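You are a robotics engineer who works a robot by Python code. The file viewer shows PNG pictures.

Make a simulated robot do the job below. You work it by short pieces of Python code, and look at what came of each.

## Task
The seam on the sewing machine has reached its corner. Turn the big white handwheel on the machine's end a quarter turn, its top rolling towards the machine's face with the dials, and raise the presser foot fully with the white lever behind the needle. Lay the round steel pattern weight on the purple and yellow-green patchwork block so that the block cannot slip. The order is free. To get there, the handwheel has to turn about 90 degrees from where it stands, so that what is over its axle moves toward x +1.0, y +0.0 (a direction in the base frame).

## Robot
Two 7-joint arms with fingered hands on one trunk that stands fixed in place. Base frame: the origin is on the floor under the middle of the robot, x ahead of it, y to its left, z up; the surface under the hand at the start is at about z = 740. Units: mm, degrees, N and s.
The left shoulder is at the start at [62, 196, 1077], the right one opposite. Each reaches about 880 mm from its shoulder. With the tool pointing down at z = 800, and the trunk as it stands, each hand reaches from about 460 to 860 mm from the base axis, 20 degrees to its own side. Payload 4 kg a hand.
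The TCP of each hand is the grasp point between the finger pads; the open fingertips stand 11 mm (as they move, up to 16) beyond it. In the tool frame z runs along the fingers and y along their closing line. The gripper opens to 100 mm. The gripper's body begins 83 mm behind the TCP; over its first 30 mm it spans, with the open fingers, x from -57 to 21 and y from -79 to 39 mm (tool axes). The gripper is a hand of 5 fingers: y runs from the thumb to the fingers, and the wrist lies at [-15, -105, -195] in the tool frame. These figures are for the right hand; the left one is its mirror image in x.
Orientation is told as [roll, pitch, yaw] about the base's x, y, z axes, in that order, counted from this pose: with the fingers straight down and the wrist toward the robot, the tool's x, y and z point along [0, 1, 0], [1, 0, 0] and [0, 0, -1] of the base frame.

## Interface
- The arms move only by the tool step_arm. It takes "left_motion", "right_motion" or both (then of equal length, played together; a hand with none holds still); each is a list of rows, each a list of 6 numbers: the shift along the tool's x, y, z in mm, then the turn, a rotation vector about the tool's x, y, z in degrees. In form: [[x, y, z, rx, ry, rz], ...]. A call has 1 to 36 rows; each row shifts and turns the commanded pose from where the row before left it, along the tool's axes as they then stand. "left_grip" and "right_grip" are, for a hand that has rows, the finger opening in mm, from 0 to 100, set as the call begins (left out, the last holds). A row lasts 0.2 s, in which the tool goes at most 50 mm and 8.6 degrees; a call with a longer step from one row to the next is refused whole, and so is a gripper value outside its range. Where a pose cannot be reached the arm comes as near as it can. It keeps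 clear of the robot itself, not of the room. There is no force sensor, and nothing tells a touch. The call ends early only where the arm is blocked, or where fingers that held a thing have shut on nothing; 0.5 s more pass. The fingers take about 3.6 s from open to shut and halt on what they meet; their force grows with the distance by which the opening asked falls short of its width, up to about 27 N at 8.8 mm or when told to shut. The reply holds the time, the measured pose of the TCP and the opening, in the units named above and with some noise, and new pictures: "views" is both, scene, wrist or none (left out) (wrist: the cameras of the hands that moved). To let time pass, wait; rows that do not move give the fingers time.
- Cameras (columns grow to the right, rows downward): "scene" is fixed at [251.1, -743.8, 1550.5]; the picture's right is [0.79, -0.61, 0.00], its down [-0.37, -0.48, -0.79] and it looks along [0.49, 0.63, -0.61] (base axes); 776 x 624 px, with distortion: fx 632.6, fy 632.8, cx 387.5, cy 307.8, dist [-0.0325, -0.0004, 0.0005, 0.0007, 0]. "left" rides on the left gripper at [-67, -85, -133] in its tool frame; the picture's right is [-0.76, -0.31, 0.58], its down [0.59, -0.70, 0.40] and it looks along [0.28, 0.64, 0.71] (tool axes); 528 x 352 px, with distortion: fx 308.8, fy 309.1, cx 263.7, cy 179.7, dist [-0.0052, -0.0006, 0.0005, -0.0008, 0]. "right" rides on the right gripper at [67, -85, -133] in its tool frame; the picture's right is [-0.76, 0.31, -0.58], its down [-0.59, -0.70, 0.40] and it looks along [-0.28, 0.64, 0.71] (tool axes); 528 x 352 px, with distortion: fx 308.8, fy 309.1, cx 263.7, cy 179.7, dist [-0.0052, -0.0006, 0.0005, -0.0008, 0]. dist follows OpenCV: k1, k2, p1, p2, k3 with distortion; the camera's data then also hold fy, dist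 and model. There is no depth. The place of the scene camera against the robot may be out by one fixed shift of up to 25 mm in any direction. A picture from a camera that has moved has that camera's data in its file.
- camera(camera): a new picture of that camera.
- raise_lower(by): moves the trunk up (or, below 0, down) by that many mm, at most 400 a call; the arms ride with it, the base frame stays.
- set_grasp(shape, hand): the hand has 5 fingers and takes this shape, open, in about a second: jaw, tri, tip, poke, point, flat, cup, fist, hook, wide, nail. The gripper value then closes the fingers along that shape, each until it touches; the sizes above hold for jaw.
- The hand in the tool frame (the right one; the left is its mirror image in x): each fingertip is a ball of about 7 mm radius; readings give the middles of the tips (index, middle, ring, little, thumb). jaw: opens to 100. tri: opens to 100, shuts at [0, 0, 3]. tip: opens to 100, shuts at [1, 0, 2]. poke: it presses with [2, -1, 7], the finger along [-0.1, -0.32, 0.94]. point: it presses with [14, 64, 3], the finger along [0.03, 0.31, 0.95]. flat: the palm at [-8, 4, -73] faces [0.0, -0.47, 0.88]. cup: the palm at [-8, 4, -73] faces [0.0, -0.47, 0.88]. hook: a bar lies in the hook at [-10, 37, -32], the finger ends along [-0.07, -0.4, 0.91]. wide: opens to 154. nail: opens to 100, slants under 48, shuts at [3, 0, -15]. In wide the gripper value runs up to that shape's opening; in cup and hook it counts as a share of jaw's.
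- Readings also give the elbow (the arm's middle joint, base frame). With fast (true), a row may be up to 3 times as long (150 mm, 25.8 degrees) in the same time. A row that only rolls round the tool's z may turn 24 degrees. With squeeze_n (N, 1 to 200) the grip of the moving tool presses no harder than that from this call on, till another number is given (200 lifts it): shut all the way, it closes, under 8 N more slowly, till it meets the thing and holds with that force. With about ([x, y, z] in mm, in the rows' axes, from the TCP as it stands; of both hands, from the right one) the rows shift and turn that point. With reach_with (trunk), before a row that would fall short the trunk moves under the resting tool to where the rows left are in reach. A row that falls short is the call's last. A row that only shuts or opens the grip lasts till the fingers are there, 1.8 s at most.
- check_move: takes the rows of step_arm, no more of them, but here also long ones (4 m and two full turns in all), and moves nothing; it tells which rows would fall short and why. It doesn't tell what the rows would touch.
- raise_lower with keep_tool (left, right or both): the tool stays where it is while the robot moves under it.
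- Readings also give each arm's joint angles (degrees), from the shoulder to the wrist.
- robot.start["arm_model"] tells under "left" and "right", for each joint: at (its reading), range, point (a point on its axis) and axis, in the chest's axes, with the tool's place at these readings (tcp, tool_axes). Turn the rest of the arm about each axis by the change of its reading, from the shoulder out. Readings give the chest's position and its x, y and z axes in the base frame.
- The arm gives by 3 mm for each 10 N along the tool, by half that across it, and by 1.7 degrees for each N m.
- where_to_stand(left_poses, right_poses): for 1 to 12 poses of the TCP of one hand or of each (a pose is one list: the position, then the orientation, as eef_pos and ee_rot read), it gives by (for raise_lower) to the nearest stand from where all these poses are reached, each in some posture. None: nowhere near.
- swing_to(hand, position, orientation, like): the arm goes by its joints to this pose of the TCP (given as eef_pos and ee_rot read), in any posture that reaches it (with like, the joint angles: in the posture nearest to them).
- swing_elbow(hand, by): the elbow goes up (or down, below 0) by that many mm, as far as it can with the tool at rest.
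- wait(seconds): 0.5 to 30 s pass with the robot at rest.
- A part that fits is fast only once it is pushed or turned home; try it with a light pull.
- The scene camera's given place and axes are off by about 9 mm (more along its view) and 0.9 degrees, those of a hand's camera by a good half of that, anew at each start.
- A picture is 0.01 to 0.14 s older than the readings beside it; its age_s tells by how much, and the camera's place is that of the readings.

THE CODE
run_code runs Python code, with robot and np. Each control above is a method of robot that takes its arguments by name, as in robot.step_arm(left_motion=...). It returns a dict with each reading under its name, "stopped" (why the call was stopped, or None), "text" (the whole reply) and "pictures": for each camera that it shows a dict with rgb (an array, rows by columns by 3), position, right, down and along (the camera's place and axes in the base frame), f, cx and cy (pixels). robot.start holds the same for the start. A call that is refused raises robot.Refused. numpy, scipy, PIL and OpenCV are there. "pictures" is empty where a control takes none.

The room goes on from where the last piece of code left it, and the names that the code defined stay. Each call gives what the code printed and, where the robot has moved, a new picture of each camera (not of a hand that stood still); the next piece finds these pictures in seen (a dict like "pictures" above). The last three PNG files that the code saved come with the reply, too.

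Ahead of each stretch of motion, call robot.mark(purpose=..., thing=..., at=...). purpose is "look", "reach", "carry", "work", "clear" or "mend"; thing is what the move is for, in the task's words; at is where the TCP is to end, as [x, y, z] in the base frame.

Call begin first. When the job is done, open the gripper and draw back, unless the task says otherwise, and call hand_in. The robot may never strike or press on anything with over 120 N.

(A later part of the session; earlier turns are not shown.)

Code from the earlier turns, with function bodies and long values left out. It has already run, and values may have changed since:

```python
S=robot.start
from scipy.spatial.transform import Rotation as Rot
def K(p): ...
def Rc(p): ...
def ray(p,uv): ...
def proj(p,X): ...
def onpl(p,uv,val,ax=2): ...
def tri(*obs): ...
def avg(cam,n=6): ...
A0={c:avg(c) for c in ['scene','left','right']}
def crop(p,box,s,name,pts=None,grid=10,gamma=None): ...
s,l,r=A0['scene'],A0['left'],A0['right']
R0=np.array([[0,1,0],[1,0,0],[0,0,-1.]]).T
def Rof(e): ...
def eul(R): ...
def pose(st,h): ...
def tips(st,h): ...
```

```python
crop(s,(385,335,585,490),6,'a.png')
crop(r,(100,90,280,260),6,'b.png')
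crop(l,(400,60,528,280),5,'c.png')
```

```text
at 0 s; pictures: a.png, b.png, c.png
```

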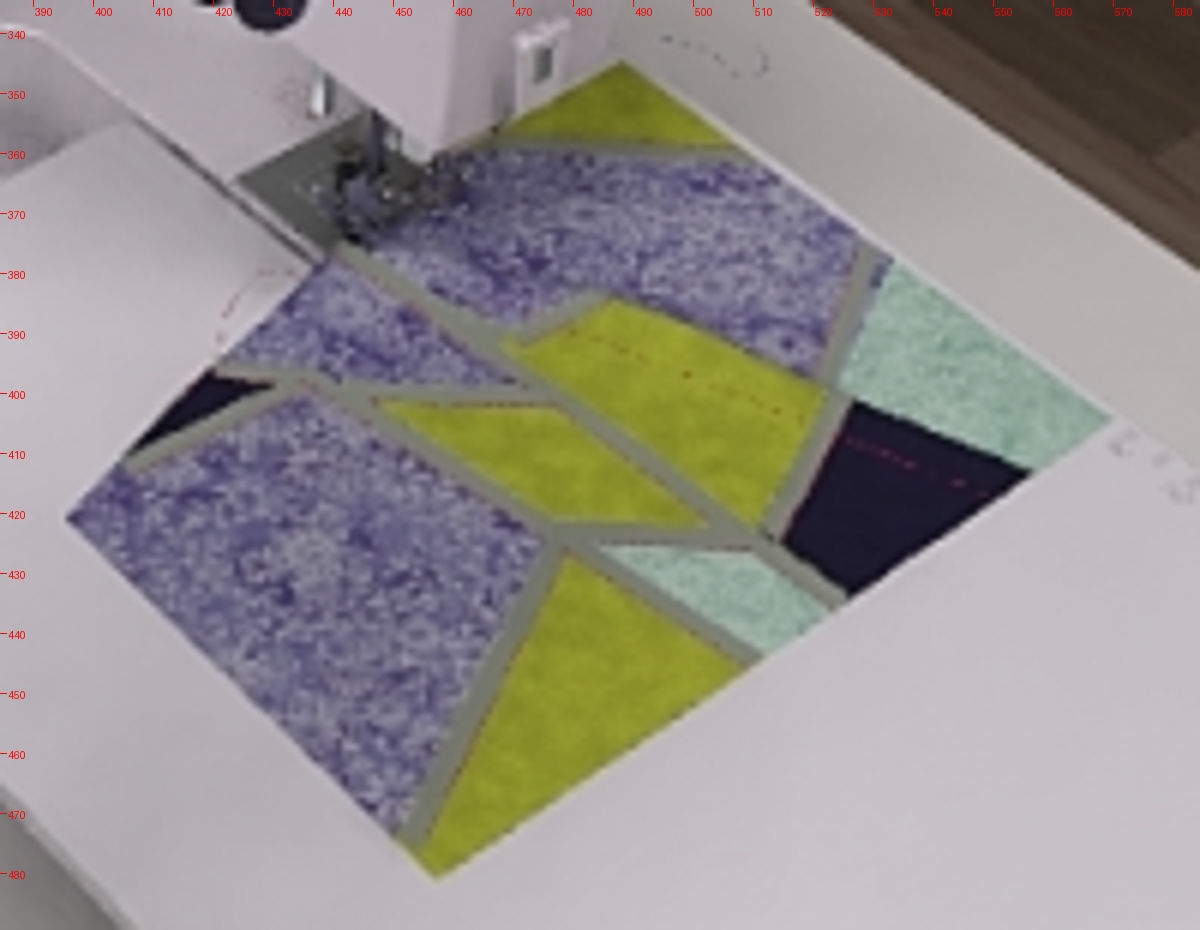

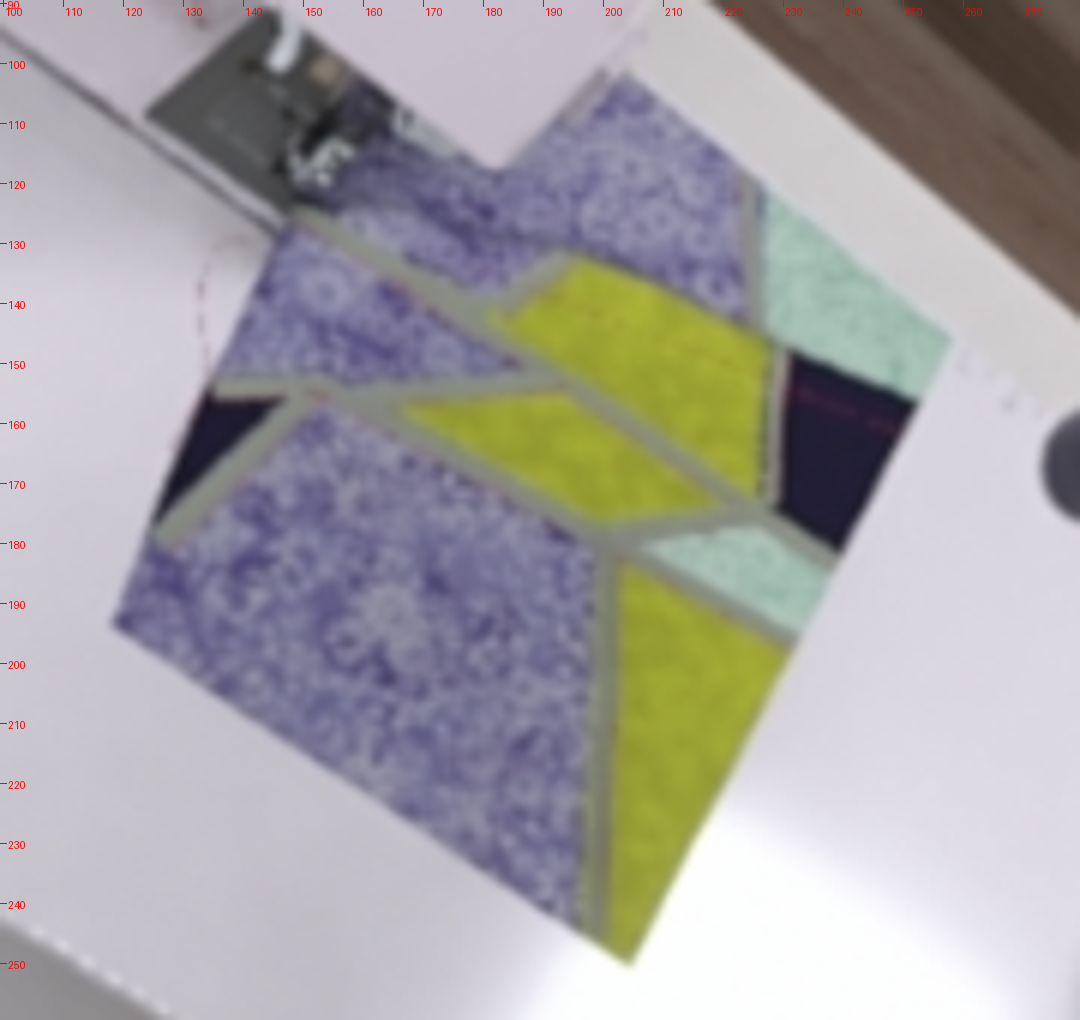

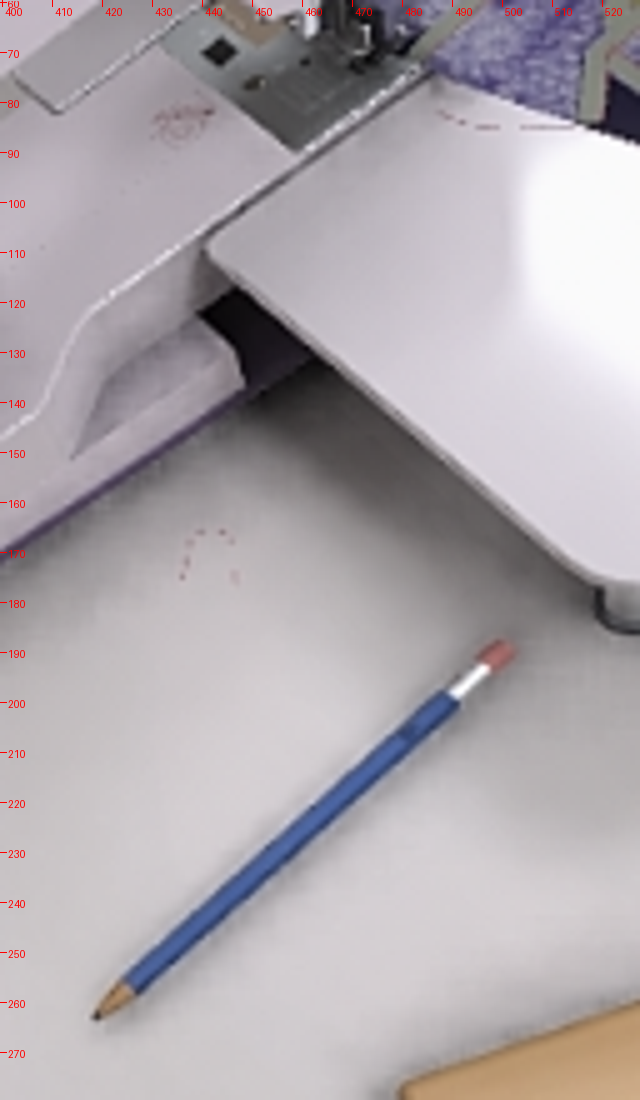

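```python
from scipy.optimize import least_squares
for c in A0: A0[c]['cam']=c
OBS=[] # (pic,name,uv,sig)
KN=[]  # (pic,X,uv,sig)
def ob(p,sig=0.7,**kw):
    for k,v in kw.items(): OBS.append((p,k,np.array(v,float),sig))
ob(s,plate=(423.5,364.3),lever=(437.7,353.8),c1=(395.3,420.6),c2=(457.2,481),c3=(570,404),c4=(488,344.4),d1=(556.5,413),d2=(526,433.6),d3=(526.6,400.8),d4=(419.7,396.4),y1=(486.2,383.7),y2=(479.3,426.5),
   spool=(364.6,185.6),stop=(351,182.5),sc1=(379.5,240.5),sc2=(417.7,267.2),t1=(407.7,213.2),t2=(374.3,227.8),hc=(458.5,359.5))
ob(r,plate=(123.3,108.5),lever=(145.7,101),c1=(117.8,193.6),c2=(204.6,250.6),c3=(258.2,146),d1=(252.6,156.4),d2=(239.3,182),d3=(231,147.8),d4=(134,155.8),y1=(196,132.3),y2=(202.7,183),sc3=(136.3,30.6),seam=(145.5,90.5),hc=(182.5,118.3),bob=(130,66.7))
ob(l,plate=(458.7,90),lever=(461.5,67),d4=(519.7,84),spool=(283.6,64.8),stop=(251.6,105.7),sc1=(355.4,67.7),sc2=(422,13.4),t1=(318.6,42.2),t2=(340.7,64.8),sc3=(429.6,41.7),seam=(462.7,58),hc=(500,30),bob=(411,82.3))
tr,tl=tips(S,'right'),tips(S,'left')
for i,uv in [(0,(409,319.5)),(1,(419.5,329)),(2,(429,333.3)),(3,(436.5,327)),(4,(331,366))]: KN.append((s,tr[i],np.array(uv),1.5))
for i,uv in [(0,(221.8,141)),(4,(146,163.5))]: KN.append((s,tl[i],np.array(uv),1.5))
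for i,uv in [(0,(283.3,166.5)),(1,(298.5,182)),(2,(319,193))]: KN.append((r,tr[i],np.array(uv),1.5))
for i,uv in [(0,(239.8,156)),(1,(224,171.5)),(2,(202.8,183))]: KN.append((l,tl[i],np.array(uv),1.5))
CAMS=['scene','left','right']
ERR={c:np.zeros(6) for c in CAMS}
def fix(p,e=None):
    e=ERR[p['cam']] if e is None else e
    q=dict(p); R=Rc(p); q['position']=p['position']+R.T@e[:3]
    R2=(R.T@Rot.from_rotvec(e[3:],degrees=True).as_matrix()).T
    q['right'],q['down'],q['along']=R2; return q
FLAT=['c1','c2','c3','c4','d1','d2','d3','d4','y1','y2']
LM={}
def BA(verbose=True):
    names=sorted({o[1] for o in OBS})
    X0=[]
    for n in names:
        oo=[(fix(p),uv) for p,k,uv,_ in OBS if k==n]
        X0.append(tri(*oo)[0] if len(oo)>1 else onpl(*oo[0],822))
    def res(x):
        E={c:x[6*i:6*i+6] for i,c in enumerate(CAMS)}; X=dict(zip(names,x[19:].reshape(-1,3))); out=[];F={}
        def f(p):
            if id(p) not in F: F[id(p)]=fix(p,E[p['cam']])
            return F[id(p)]
        for p,k,uv,sg in OBS: out+=list((proj(f(p),X[k])[0]-uv)/sg)
        for p,Y,uv,sg in KN: out+=list((proj(f(p),Y)[0]-uv)/sg)
        out+=list(E['scene']/[14,14,16,.7,.7,.7])+list(E['left']/[3.5,3.5,5,.4,.4,.4])+list(E['right']/[3.5,3.5,5,.4,.4,.4])
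        out+=[(X[n][2]-x[18])/0.4 for n in FLAT if n in X]
        return np.array(out)
    x0=np.r_[np.concatenate([ERR[c] for c in CAMS]),822,np.ravel(X0)]
    o=least_squares(res,x0,loss='soft_l1',f_scale=1.5); x=o.x
    sd=np.sqrt(np.diag(np.linalg.pinv(o.jac.T@o.jac)))
    for i,c in enumerate(CAMS): ERR[c]=x[6*i:6*i+6]
    LM.update(dict(zip(names,x[19:].reshape(-1,3))))
    if verbose:
        print(ERR,'zflat',x[18],sd[18],'rms',np.sqrt(np.mean(o.fun**2)))
        for n,d in zip(names,sd[19:].reshape(-1,3)): print(n,LM[n].round(1),d.round(1))
        for i,(p,k,uv,sg) in enumerate(OBS):
            if np.abs(o.fun[2*i:2*i+2]).max()>2: print('big',p['cam'],k,o.fun[2*i:2*i+2]*sg)
BA()
print(onpl(fix(s),(577.5,526),LM['c1'][2]+9))
```

```text
{'scene': array([ -0.136,   9.753, -21.795,  -0.103,  -0.428,   0.082]), 'left': array([ 4.186,  4.352,  3.643, -0.358, -0.217,  0.   ]), 'right': array([-1.305, -2.251, -7.54 , -0.138, -0.035, -0.314])} zflat 817.7713877115466 3.815172461766859 rms 0.4795516929703772
bob [ 843.6 -123.3  819.8] [4.6 2.2 4.8]
c1 [ 651.5 -234.8  817.8] [2.5 1.6 3.8]
c2 [ 650.9 -377.8  817.7] [2.4 1.9 3.8]
c3 [ 893.1 -378.3  817.7] [4.7 2.6 3.8]
c4 [ 892.3 -194.5  817.8] [4.8 2.7 3.8]
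d1 [ 861.2 -377.8  817.7] [4.3 2.4 3.8]
d2 [ 792.1 -377.3  817.7] [3.6 2.2 3.8]
d3 [ 843.2 -332.3  817.8] [4.2 2.2 3.8]
d4 [ 713.8 -218.6  817.8] [3.  1.8 3.8]
hc [ 774.5 -238.8  877.6] [3.5 1.7 3.7]
lever [ 783.9 -181.6  845.9] [3.6 1.8 4. ]
plate [ 770.1 -162.3  816.5] [3.6 1.9 4.3]
sc1 [ 771.7  -38.4 1003.3] [2.9 1.7 2.6]
sc2 [ 770.8 -138.8 1003.7] [2.7 1.6 2.5]
sc3 [ 772.  -139.1  952.5] [3.3 1.7 2.9]
seam [ 771.2 -178.2  879.3] [3.6 1.8 3.8]
spool [ 795.    33.2 1067.9] [3.2 1.8 2.5]
stop [ 817.1  107.8 1037. ] [4.2 2.6 3.3]
t1 [ 842.8  -24.4 1023.9] [3.6 1.9 2.8]
t2 [ 772.4  -24.5 1022.4] [3.  1.7 2.7]
y1 [ 819.7 -265.8  817.9] [4.  2.2 3.8]
y2 [ 745.5 -323.6  817.7] [3.2 1.9 3.8]
[ 720.757 -532.565  826.752]
at 0 s; pictures: none, as the robot has not moved
```

```python
from scipy.interpolate import CubicSpline, PchipInterpolator
from scipy.spatial.transform import Slerp, RotationSpline
ST=dict(S)
CMD={h:pose(S,h) for h in ['left','right']}
def upd(o):
    global ST
    ST.update({k:v for k,v in o.items() if k not in('pictures',)}); return o
def show(h=None):
    for hh in ([h] if h else ['left','right']):
        print(hh,'pos',ST[hh+'_eef_pos'],'rot',ST[hh+'_ee_rot'],'gap',ST[hh+'_finger_gap'],'\n  cmd',CMD[hh][0].round(1),eul(CMD[hh][1]).round(1),'\n  tips',ST[hh+'_fingertips'],'\n  q',ST[hh+'_joint angles'],'elbow',ST[hh+'_elbow'])
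    print('stopped',ST['stopped'],'t',ST['time'],'chest',ST['chest position'])
def torows(p,R,poses):
    out=[]
    for q,Q in poses:
        out.append([float(v) for v in np.r_[R.T@(q-p),Rot.from_matrix(R.T@Q).as_rotvec(degrees=True)]]); p,R=q,Q
    return out
def path(start,wps,v=35,w=7,n=None,nmin=2):
    P=np.array([start[0]]+[np.array(a,float) for a,b in wps]); Rs=Rot.from_matrix([start[1]]+[b for a,b in wps])
    d=[max(np.linalg.norm(P[i+1]-P[i])/v,np.degrees((Rs[i].inv()*Rs[i+1]).magnitude())/w,1e-3) for i in range(len(wps))]
    t=np.r_[0,np.cumsum(d)]
    fp=PchipInterpolator(t,P); fr=Slerp(t,Rs)
    N=n or max(nmin,int(np.ceil(t[-1]))+2)
    wts=np.ones(N)
    if N>=5: wts[0]=wts[-1]=.35; wts[1]=wts[-2]=.75
    elif N>=3: wts[0]=wts[-1]=.6
    u=np.minimum(np.cumsum(wts)/wts.sum()*t[-1],t[-1])
    return [(fp(x),fr(x).as_matrix()) for x in u]
def chk(h,poses,start=None):
    o=robot.check_move(**{h+'_motion':torows(*(start or CMD[h]),poses)}); return o['text']
def play(h,poses,grip=None,**kw):
    a={h+'_motion':torows(*CMD[h],poses)}
    if grip is not None: a[h+'_grip']=grip
    o=upd(robot.step_arm(**a,**kw))
    if o['stopped']: print('STOPPED',o['text']); CMD[h]=pose(o,h)
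    else: CMD[h]=(np.array(poses[-1][0],float),poses[-1][1])
    return o
def go(h,wps,grip=None,v=35,w=7,n=None,**kw):
    return play(h,path(CMD[h],wps,v,w,n),grip,**kw)
def pic(c,n=4):
    p=avg(c,n); p['cam']=c; return p
for yaw in (0,-15,-30):
    print(yaw,chk('right',path(CMD['right'],[((715,-530,890),Rof([0,0,yaw])),((721,-532,830),Rof([0,0,yaw]))])))
```

```text
0 every row is in reach
right fingertips at the last pose, as now bent (base frame): [[775.0, -527.0, 830.0], [777.0, -544.0, 826.0], [777.0, -561.0, 830.0], [773.0, -576.0, 851.0], [662.0, -533.0, 827.0]]
-15 every row is in reach
right fingertips at the last pose, as now bent (base frame): [[775.0, -541.0, 830.0], [772.0, -558.0, 826.0], [768.0, -574.0, 830.0], [760.0, -588.0, 851.0], [664.0, -517.0, 827.0]]
-30 every row is in reach
right fingertips at the last pose, as now bent (base frame): [[771.0, -555.0, 830.0], [764.0, -571.0, 826.0], [756.0, -585.0, 830.0], [745.0, -596.0, 851.0], [670.0, -504.0, 827.0]]
at 0 s; pictures: scene
```

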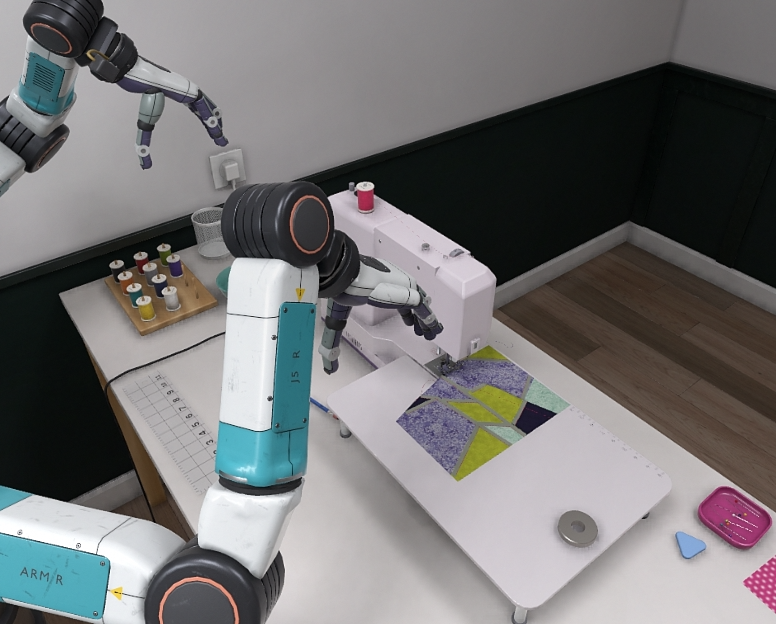

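```python
robot.mark(purpose='reach',thing='round steel pattern weight',at=[721,-532,832])
o=upd(robot.set_grasp(shape='tri',hand='right')); show('right')
go('right',[((712,-522,900),Rof([0,0,-10]))],grip=72)
show('right')
r1=pic('right'); s1=pic('scene'); ST1=dict(ST)
crop(fix(r1),(0,0,528,352),2,'a.png',grid=20,pts=np.r_[tips(ST,'right'),[[720.8,-532.6,826.8],LM['c3'],LM['d1'],LM['d2']]])
```

```text
right pos [551.8, -323.3, 1091.7] rot [0.0, 0.0, 0.1] gap 99.7 
  cmd [ 551.8 -323.4 1091.7] [0.  0.  0.1] 
  tips [[8.8, 54.8, -0.1], [-9.4, 57.5, 3.9], [-24.9, -15.5, -36.1], [-34.6, -13.1, -40.7], [0.1, -58.6, 2.5]] 
  q [80.4, 49.7, -23.4, 102.6, 60.5, -113.0, 26.9] elbow [292.2, -449.3, 1034.2]
stopped None t 0.9 chest [43.0, -0.8, 1079.2]
right pos [710.9, -525.0, 898.7] rot [0.0, 0.1, -9.9] gap 72.2 
  cmd [ 712. -522.  900.] [  0.   0. -10.] 
  tips [[9.1, 43.3, 3.9], [-9.3, 42.6, 3.6], [-23.4, -15.6, -40.5], [-32.2, -15.6, -48.4], [-0.3, -44.5, 2.6]] 
  q [79.3, 45.1, -34.4, 45.4, 51.5, -70.8, -3.5] elbow [312.0, -427.6, 1017.1]
stopped None t 3.8 chest [43.0, 0.6, 1079.2]
at 4 s; pictures: scene, right, a.png
```

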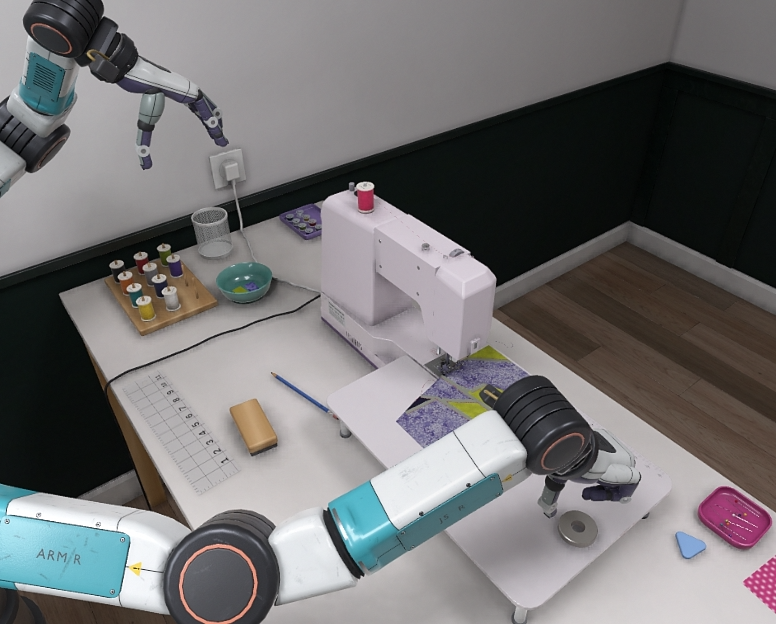

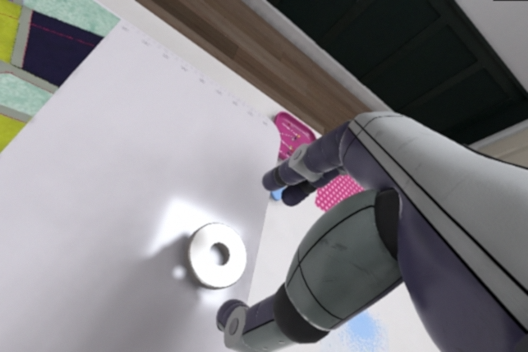

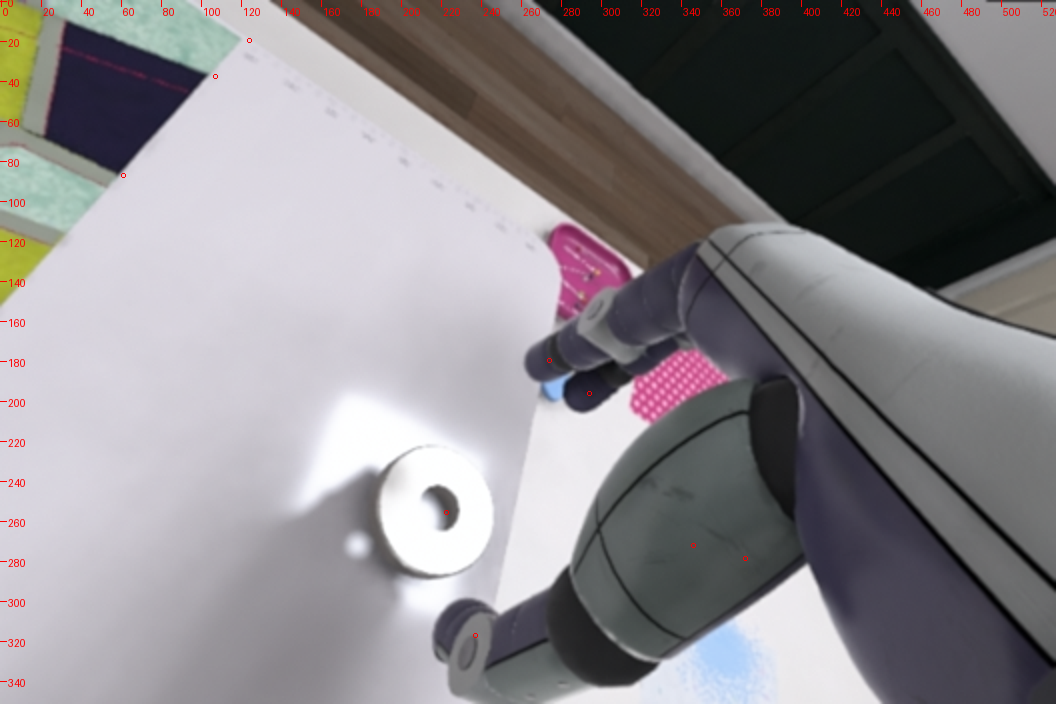

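```python
o=robot.camera(camera='right'); print(o.keys()); print(o['text'])
CAMT={'right':np.array([67,-85,-133.]),'left':np.array([-67,-85,-133.])}
for h,p in (('right',r),('left',l)):
    pp,RR=pose(S,h); print(RR.T@(p['position']-pp))
CAMT={h:pose(S,h)[1].T@(A0[h]['position']-pose(S,h)[0]) for h in CAMT}
CAMR={h:pose(S,h)[1].T@Rc(A0[h]).T for h in CAMT}
def toolof(p):
    R=Rc(p).T@CAMR[p['cam']].T; return p['position']-R@CAMT[p['cam']],R
print(toolof(r1)[0],eul(toolof(r1)[1]))
crop(r1,(0,0,140,130),7,'a.png')
crop(r1,(180,160,320,340),6,'b.png')
crop(s1,(310,170,510,390),5,'c.png')
```

```text
dict_keys(['stopped', 'text', 'taken', 'pictures'])
taken
[  65.349  -85.486 -132.7  ]
[ -66.066  -85.832 -134.316]
[ 710.898 -522.556  898.637] [-0.027  0.138 -9.725]
at 4 s; pictures: a.png, b.png, c.png
```

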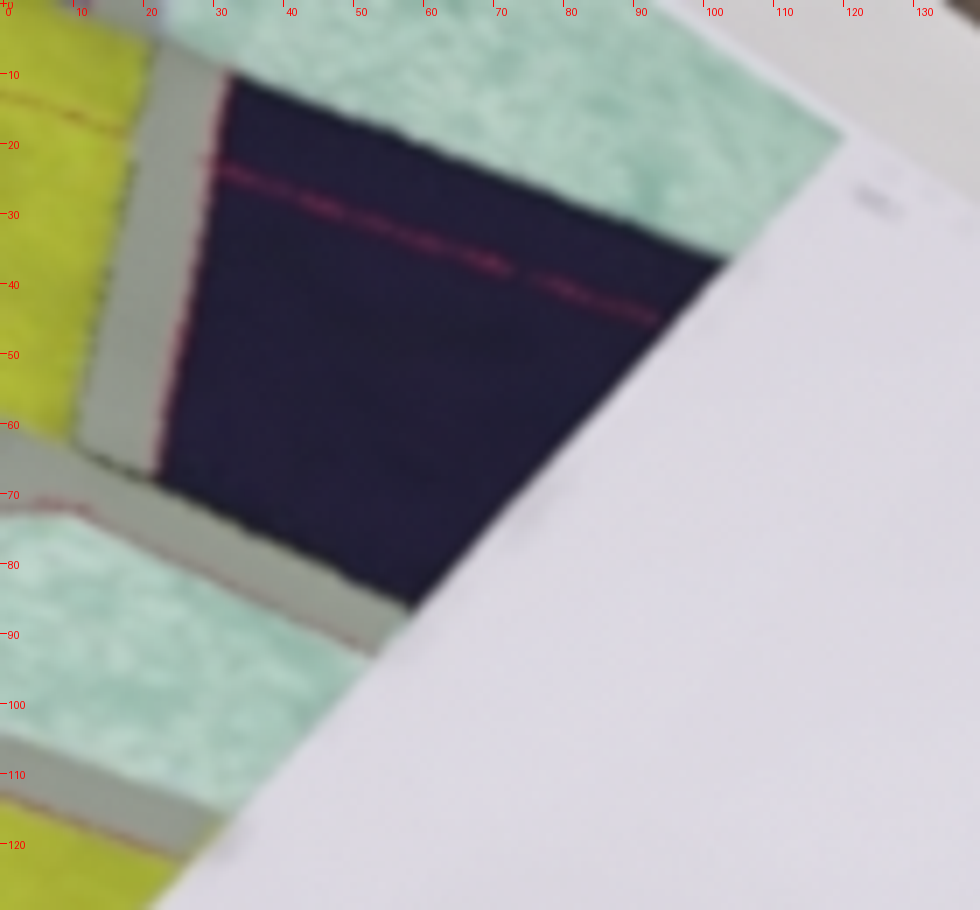

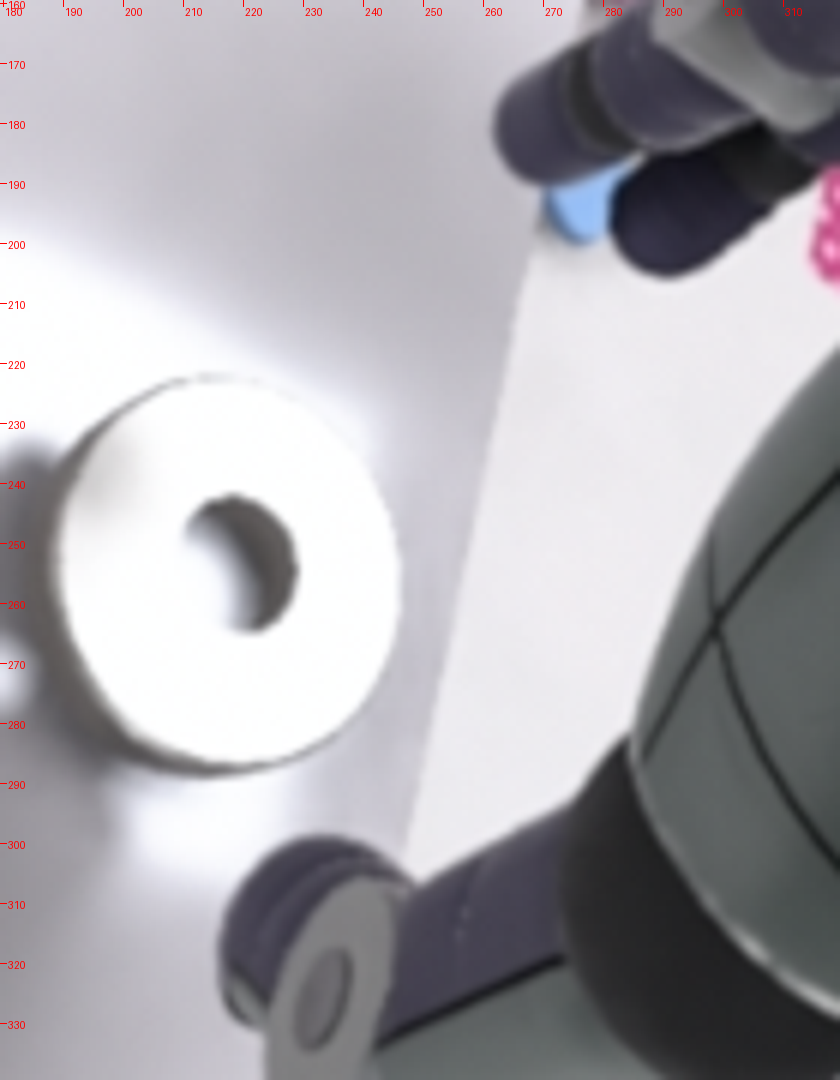

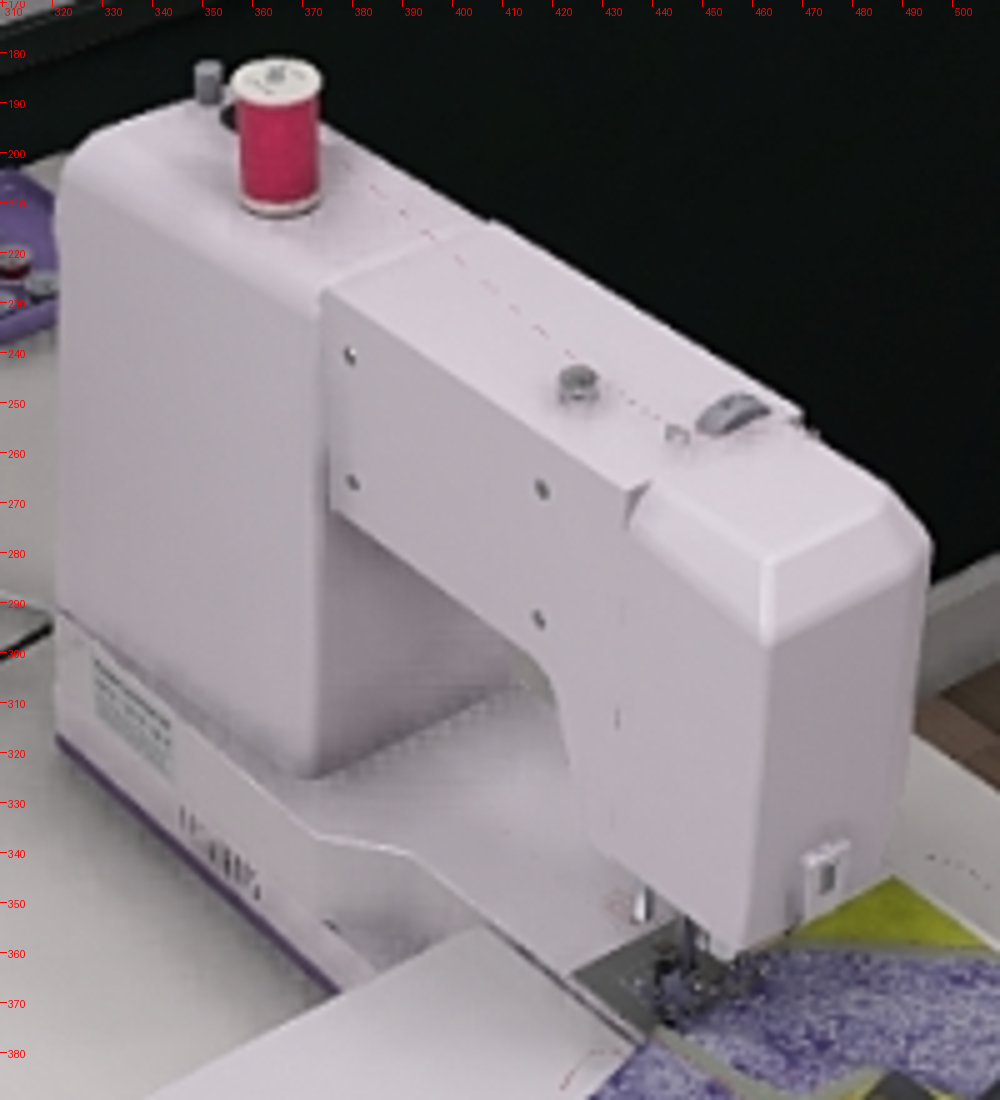

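```python
ob(r1,c3=(120.5,18.7),d1=(104,36.7),d2=(58.7,87.2),d3=(32.5,9.8),w=(219.3,253.3))
ob(s,w=(577.4,526),sc3=(417.3,293.2),sc4=(379.9,265.9))
ob(l,sc4=(367.7,89.7))
pp,RR=toolof(r1); t1=pp+np.array(ST1['right_fingertips'])@RR.T
for i,uv in [(0,(271.5,180.3)),(1,(291,196)),(4,(232,315))]: KN.append((r1,t1[i],np.array(uv),1.5))
BA()
W=LM['w']
def circ(c,rad,n=24,ax=2):
    a=np.linspace(0,2*np.pi,n,endpoint=False)
    return np.array(c)+rad*(np.c_[np.cos(a),np.sin(a),0*a] if ax==2 else np.c_[np.cos(a),0*a,np.sin(a)])
for uv in [(189,252),(246.5,258),(215,222),(218,286.5)]: print(np.linalg.norm(onpl(fix(r1),uv,W[2])-W))
crop(fix(s),(545,500,610,560),14,'a.png',pts=np.r_[circ(W,25),circ(W-[0,0,9],25)])
crop(fix(r1),(175,210,260,300),10,'b.png',pts=np.r_[circ(W,25),circ(W-[0,0,9],25),circ(W-[0,0,9],8.7)])
crop(fix(s1),(520,440,660,540),7,'c.png',pts=t1)
```

```text
{'scene': array([  4.694,  12.498, -16.798,   0.111,  -0.806,   0.12 ]), 'left': array([ 4.087,  4.34 ,  2.949, -0.372, -0.148,  0.008]), 'right': array([-0.661, -2.543, -8.377, -0.123, -0.198, -0.337])} zflat 821.0363141803214 2.039433391570581 rms 0.4920062507739358
bob [ 839.9 -123.   823.4] [3.3 1.9 3.5]
c1 [ 649.7 -234.   821. ] [1.7 1.4 2.1]
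c2 [ 649.3 -376.2  821. ] [1.6 1.2 2.1]
c3 [ 888.7 -375.5  821. ] [2.6 1.3 2.1]
c4 [ 888.4 -193.   821. ] [3.1 2.3 2.1]
d1 [ 857.5 -375.5  821. ] [2.3 1.2 2.1]
d2 [ 789.2 -375.9  821. ] [1.8 1.1 2.1]
d3 [ 839.9 -329.7  821.1] [2.2 1.5 2.1]
d4 [ 711.4 -217.9  821.1] [1.9 1.5 2.1]
hc [ 771.7 -237.9  880.4] [2.2 1.5 2.4]
lever [ 780.9 -181.   849.2] [2.3 1.6 2.4]
plate [ 767.  -161.7  820.1] [2.3 1.7 2.6]
sc1 [ 769.3  -38.6 1005.1] [2.1 1.5 1.9]
sc2 [ 768.6 -138.6 1005.3] [1.9 1.5 1.7]
sc3 [ 769.2 -138.7  955. ] [2.  1.5 1.8]
sc4 [769.3 -38.6 955.3] [2.2 1.6 2.2]
seam [ 768.4 -177.6  882.2] [2.6 1.6 2.8]
spool [ 792.4   32.7 1069.5] [2.4 1.6 1.9]
stop [ 813.7  106.7 1039.3] [3.1 2.2 2.5]
t1 [ 839.7  -24.6 1025.8] [2.5 1.7 2.1]
t2 [ 770.   -24.8 1024.1] [2.2 1.5 2.1]
w [ 721.1 -528.8  827.3] [1.3 1.1 2.2]
y1 [ 816.5 -264.4  821.2] [2.6 1.9 2.1]
y2 [ 743.1 -322.1  821. ] [2.  1.4 2.1]
big right y1 [-1.447 -0.289]
24.325981708735718
24.705217678815178
24.86492532095286
24.114231244162703
at 4 s; pictures: a.png, b.png, c.png
```

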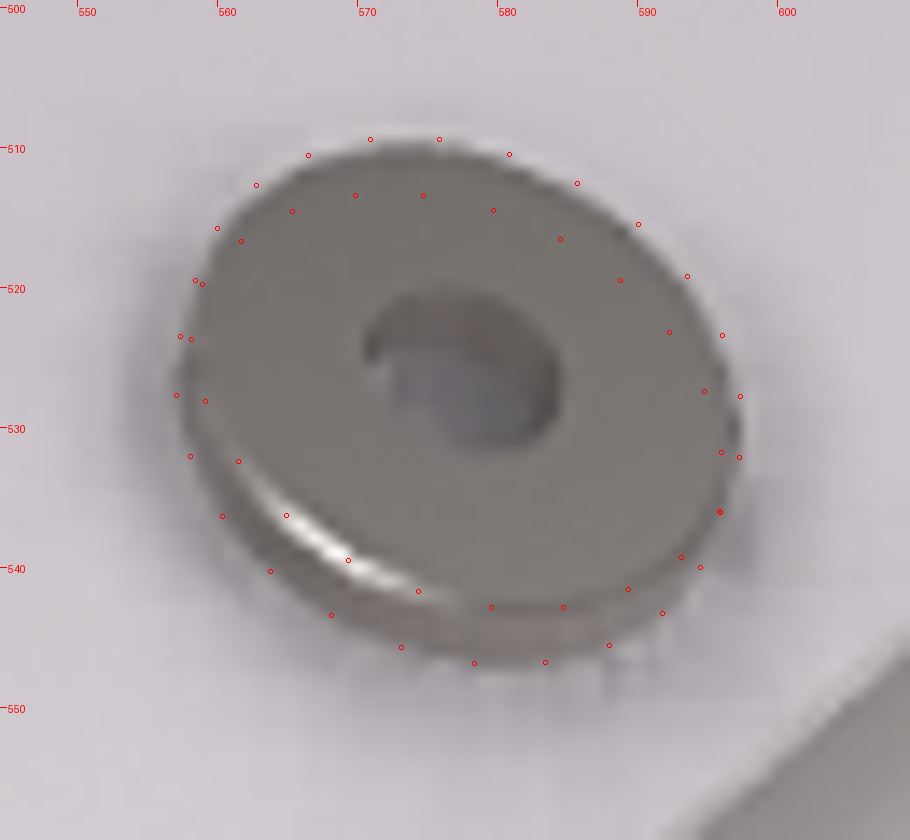

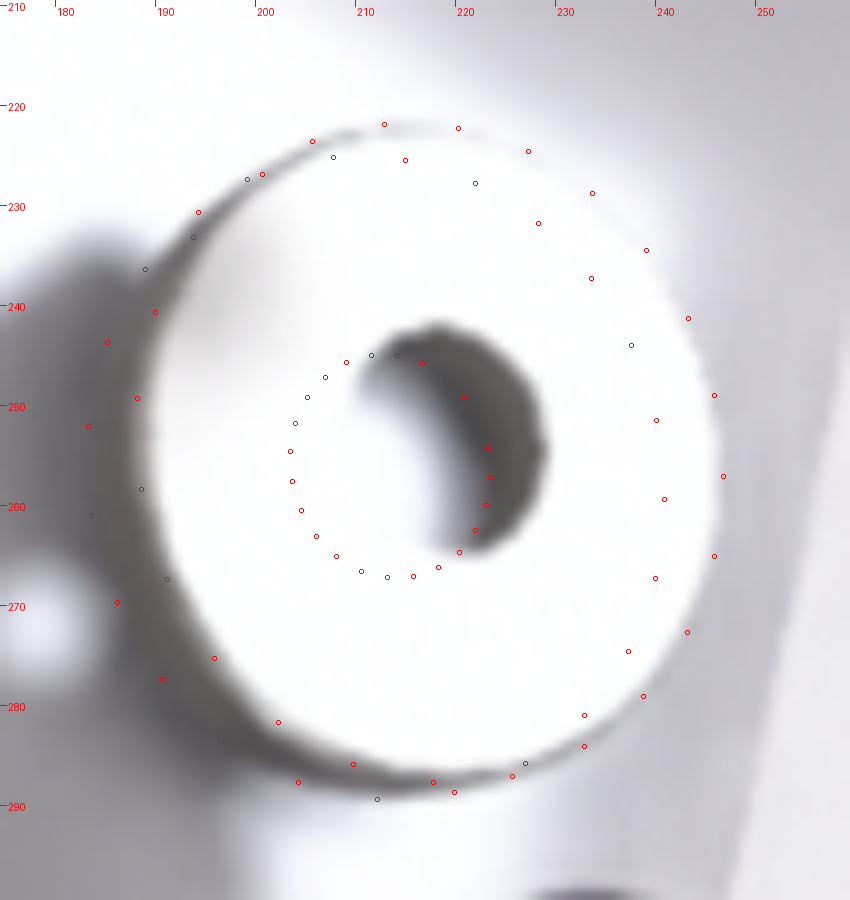

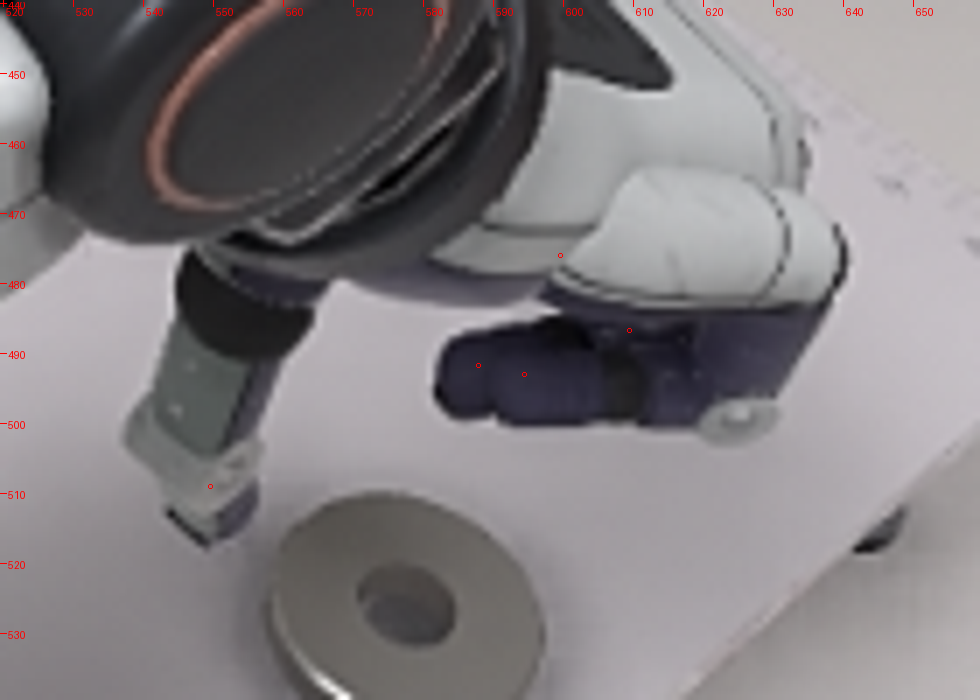

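```python
Rw=Rof([0,0,-10])
go('right',[((720.5,-528,855),Rw),((721.3,-528.6,831.5),Rw)],grip=66,v=18)
show('right')
r2=pic('right'); print(toolof(r2)[0],eul(toolof(r2)[1]))
pp,RR=toolof(r2); t2=pp+np.array(ST['right_fingertips'])@RR.T
crop(fix(r2),(180,140,360,340),5,'a.png',pts=np.r_[circ(W,25),t2[[0,1,4]]])
```

```text
right pos [721.5, -528.4, 832.5] rot [-0.1, 0.2, -10.2] gap 67.4 
  cmd [ 721.3 -528.6  831.5] [  0.   0. -10.] 
  tips [[9.6, 40.7, 4.1], [-9.1, 40.2, 4.0], [-23.4, -15.6, -40.5], [-32.2, -15.6, -48.4], [0.1, -40.8, 3.0]] 
  q [75.8, 41.9, -33.6, 37.5, 51.4, -62.4, -7.1] elbow [316.9, -412.0, 999.8]
stopped None t 5.4 chest [42.4, 0.5, 1078.4]
[ 720.059 -528.102  831.83 ] [ -0.143   0.157 -10.19 ]
at 5 s; pictures: scene, right, a.png
```

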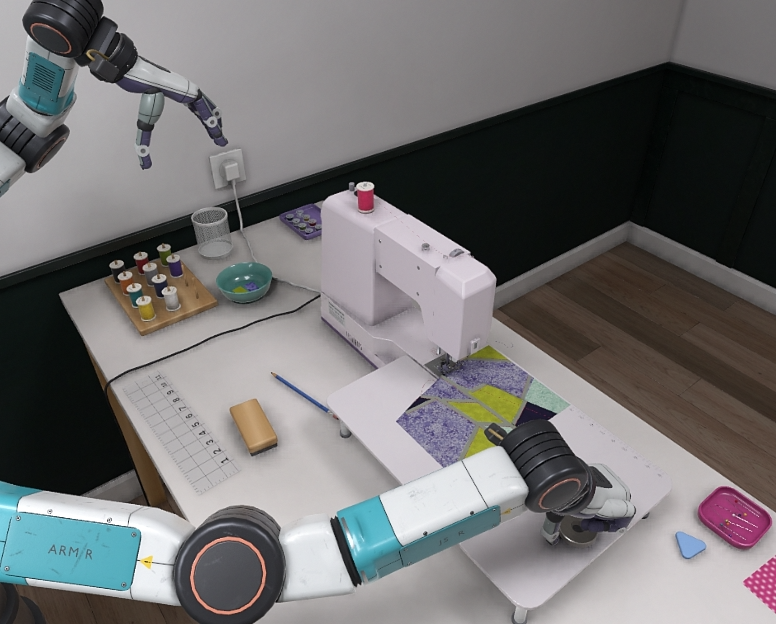

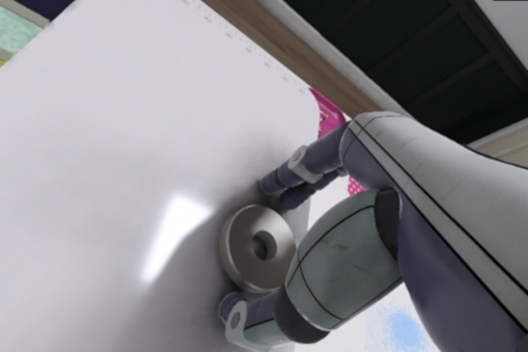

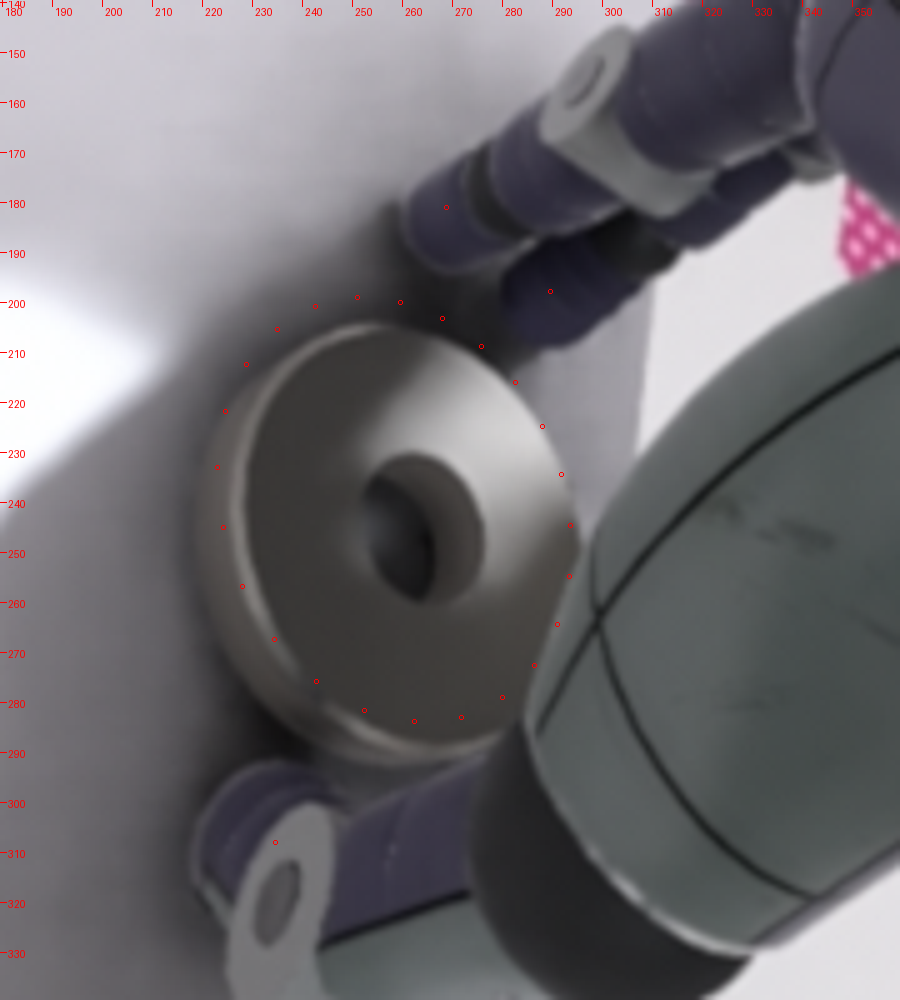

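```python
s2=pic('scene')
print(tri((fix(r1),(219.3,253.3)),(fix(r2),(264.2,245))))
print(tri((fix(s),(577.4,526)),(fix(r2),(264.2,245))))
for z in (824,827,830,833):
    c=onpl(fix(r2),(264.2,245),z); print(z,c,[np.linalg.norm(onpl(fix(r2),uv,z)-c).round(1) for uv in [(226,241),(253,203.7),(295.5,247),(265,290)]], RR.T@(c-pp))
crop(fix(s2),(530,490,620,560),11,'a.png',pts=t2)
for i in range(5):
    p=robot.camera(camera='right')['pictures']['right'];p['cam']='right';print(toolof(p)[0])
```

```text
(array([ 716.436, -526.391,  834.903]), [array([0.3, 2.5]), array([-0.5, -3.3])])
(array([ 717.484, -529.904,  830.747]), [array([-0.4,  0.3]), array([ 0.5, -0.8])])
824 [ 720.3   -533.787  824.   ] [np.float64(25.9), np.float64(26.1), np.float64(24.8), np.float64(25.6)] [-5.533  1.265  7.841]
827 [ 718.765 -531.946  827.   ] [np.float64(25.4), np.float64(25.6), np.float64(24.3), np.float64(25.0)] [-3.999 -0.581  4.842]
830 [ 717.23  -530.104  830.   ] [np.float64(24.9), np.float64(25.1), np.float64(23.8), np.float64(24.5)] [-2.466 -2.426  1.843]
833 [ 715.694 -528.262  833.   ] [np.float64(24.3), np.float64(24.5), np.float64(23.3), np.float64(24.0)] [-0.932 -4.271 -1.156]
[ 720.059 -528.102  831.83 ]
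[ 720.059 -528.102  831.83 ]
[ 720.059 -528.102  831.83 ]
[ 720.059 -528.102  831.83 ]
[ 720.059 -528.102  831.83 ]
at 5 s; pictures: a.png
```

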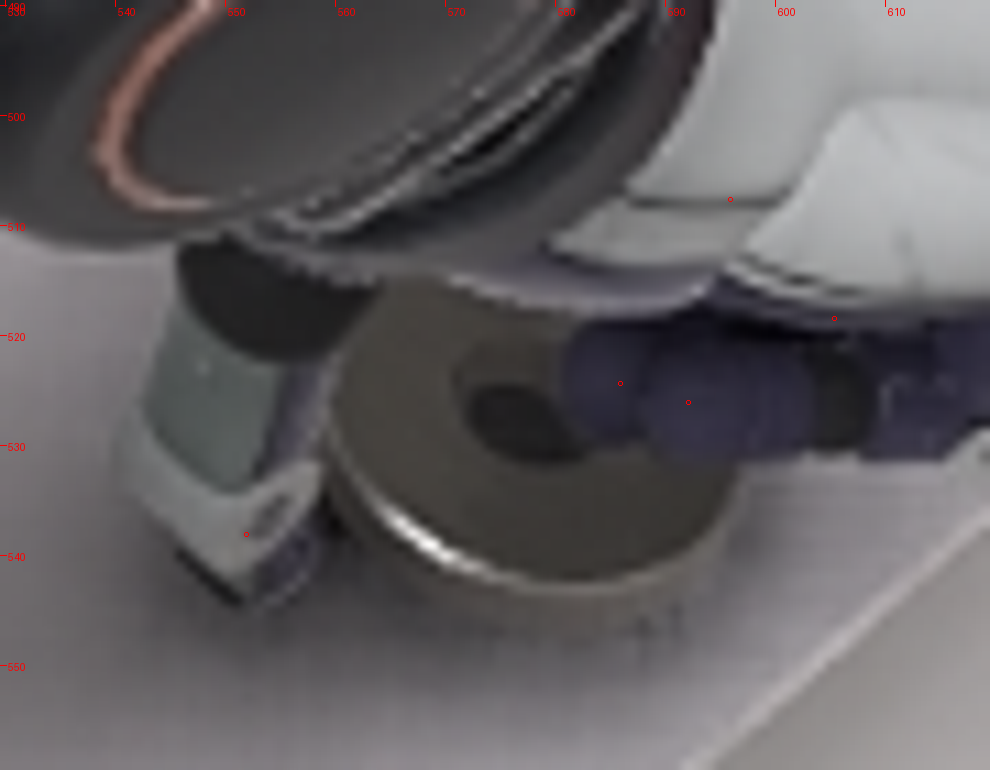

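```python
p,R=CMD['right']; q=p+R@np.array([-2,-1.5,0.6])
play('right',[(q,R)]*6,grip=38,squeeze_n=10)
show('right')
r3=pic('right'); pp,RR=toolof(r3); t3=pp+np.array(ST['right_fingertips'])@RR.T; print(pp)
crop(fix(r3),(180,140,360,340),5,'a.png',pts=t3[[0,1,4]])
```

```text
right pos [718.5, -529.3, 831.6] rot [-0.1, 0.3, -10.2] gap 42.8 
  cmd [ 719.5 -530.3  830.9] [  0.   0. -10.] 
  tips [[8.4, 26.1, 3.5], [-9.5, 25.2, 4.3], [-22.9, -17.6, -47.7], [-31.3, -17.7, -58.1], [0.1, -31.5, 3.2]] 
  q [75.3, 42.5, -33.4, 38.3, 51.5, -62.7, -6.9] elbow [319.2, -417.9, 997.5]
stopped None t 7.1 chest [42.6, 0.6, 1078.4]
[ 716.635 -528.925  831.529]
at 7 s; pictures: scene, right, a.png
```

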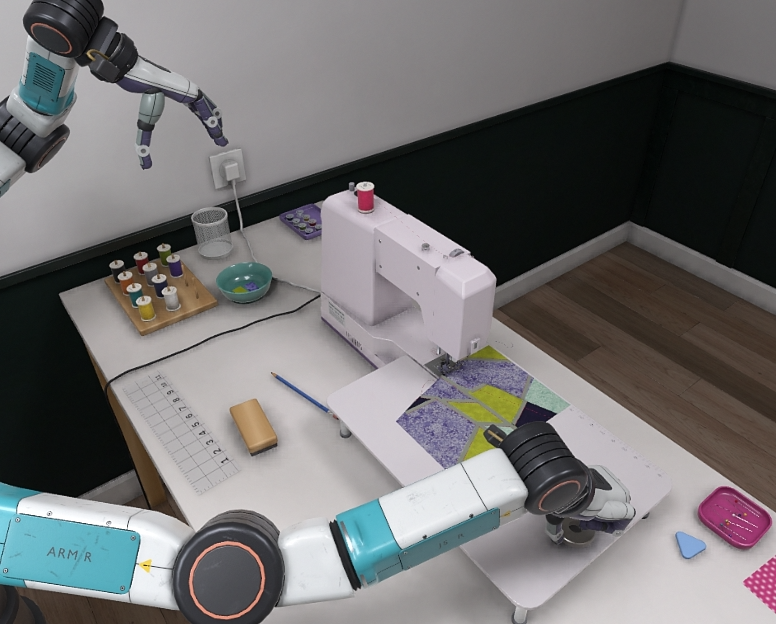

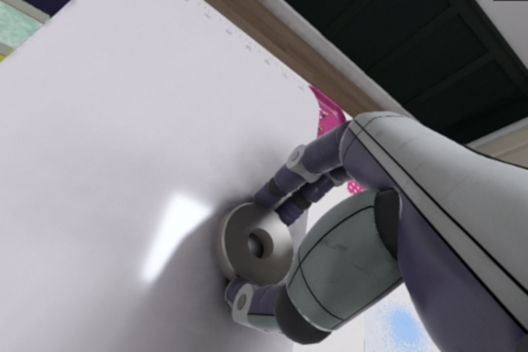

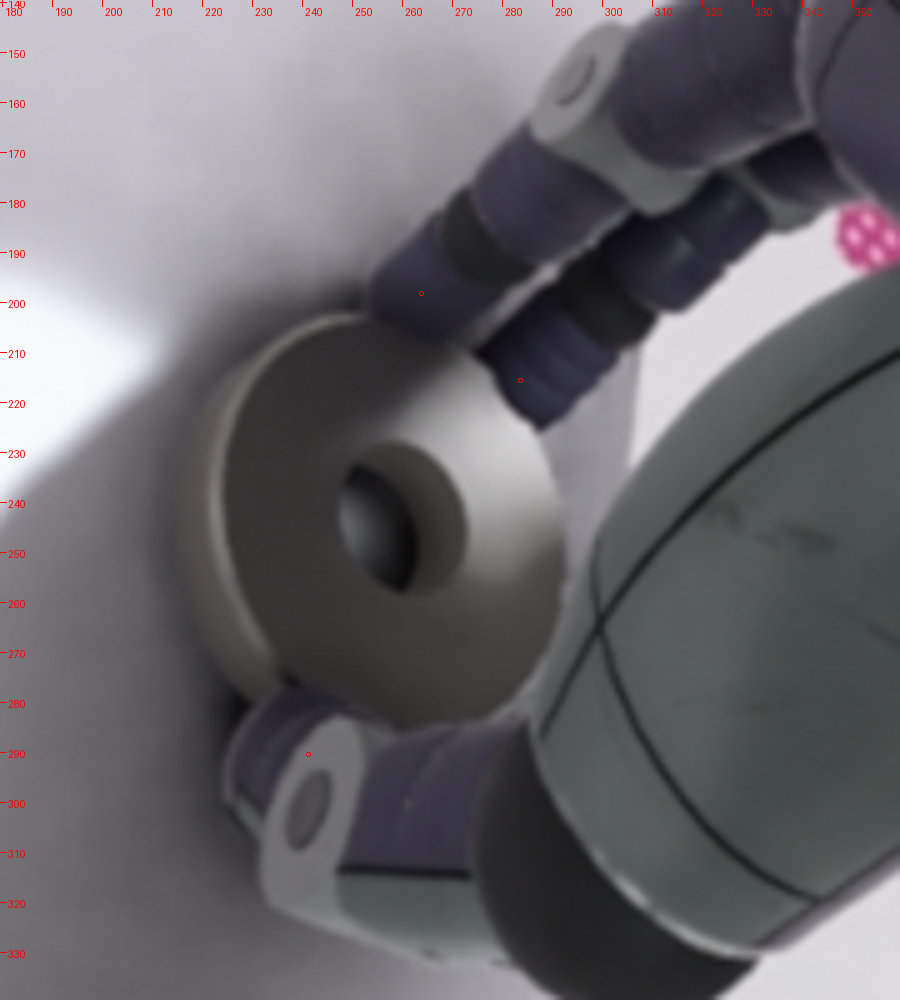

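```python
robot.mark(purpose='carry',thing='round steel pattern weight',at=[752,-310,832])
p,R=CMD['right']
go('right',[(p+[0,3,28],R)],v=9)
show('right')
r4=pic('right'); pp,RR=toolof(r4); t3=pp+np.array(ST['right_fingertips'])@RR.T; print(pp)
crop(fix(r4),(180,140,360,340),5,'a.png',pts=t3[[0,1,4]])
```

```text
right pos [718.6, -529.0, 858.1] rot [-0.1, 0.2, -10.2] gap 41.9 
  cmd [ 719.5 -527.3  858.9] [  0.   0. -10.] 
  tips [[8.4, 26.1, 3.5], [-9.5, 25.2, 4.3], [-23.8, -20.1, -54.4], [-31.6, -16.8, -62.6], [0.1, -31.5, 3.2]] 
  q [77.3, 43.0, -33.4, 39.8, 50.8, -65.6, -6.0] elbow [316.6, -420.1, 1008.6]
stopped None t 8.7 chest [42.8, 0.4, 1078.4]
[ 719.389 -528.282  858.786]
at 9 s; pictures: scene, right, a.png
```

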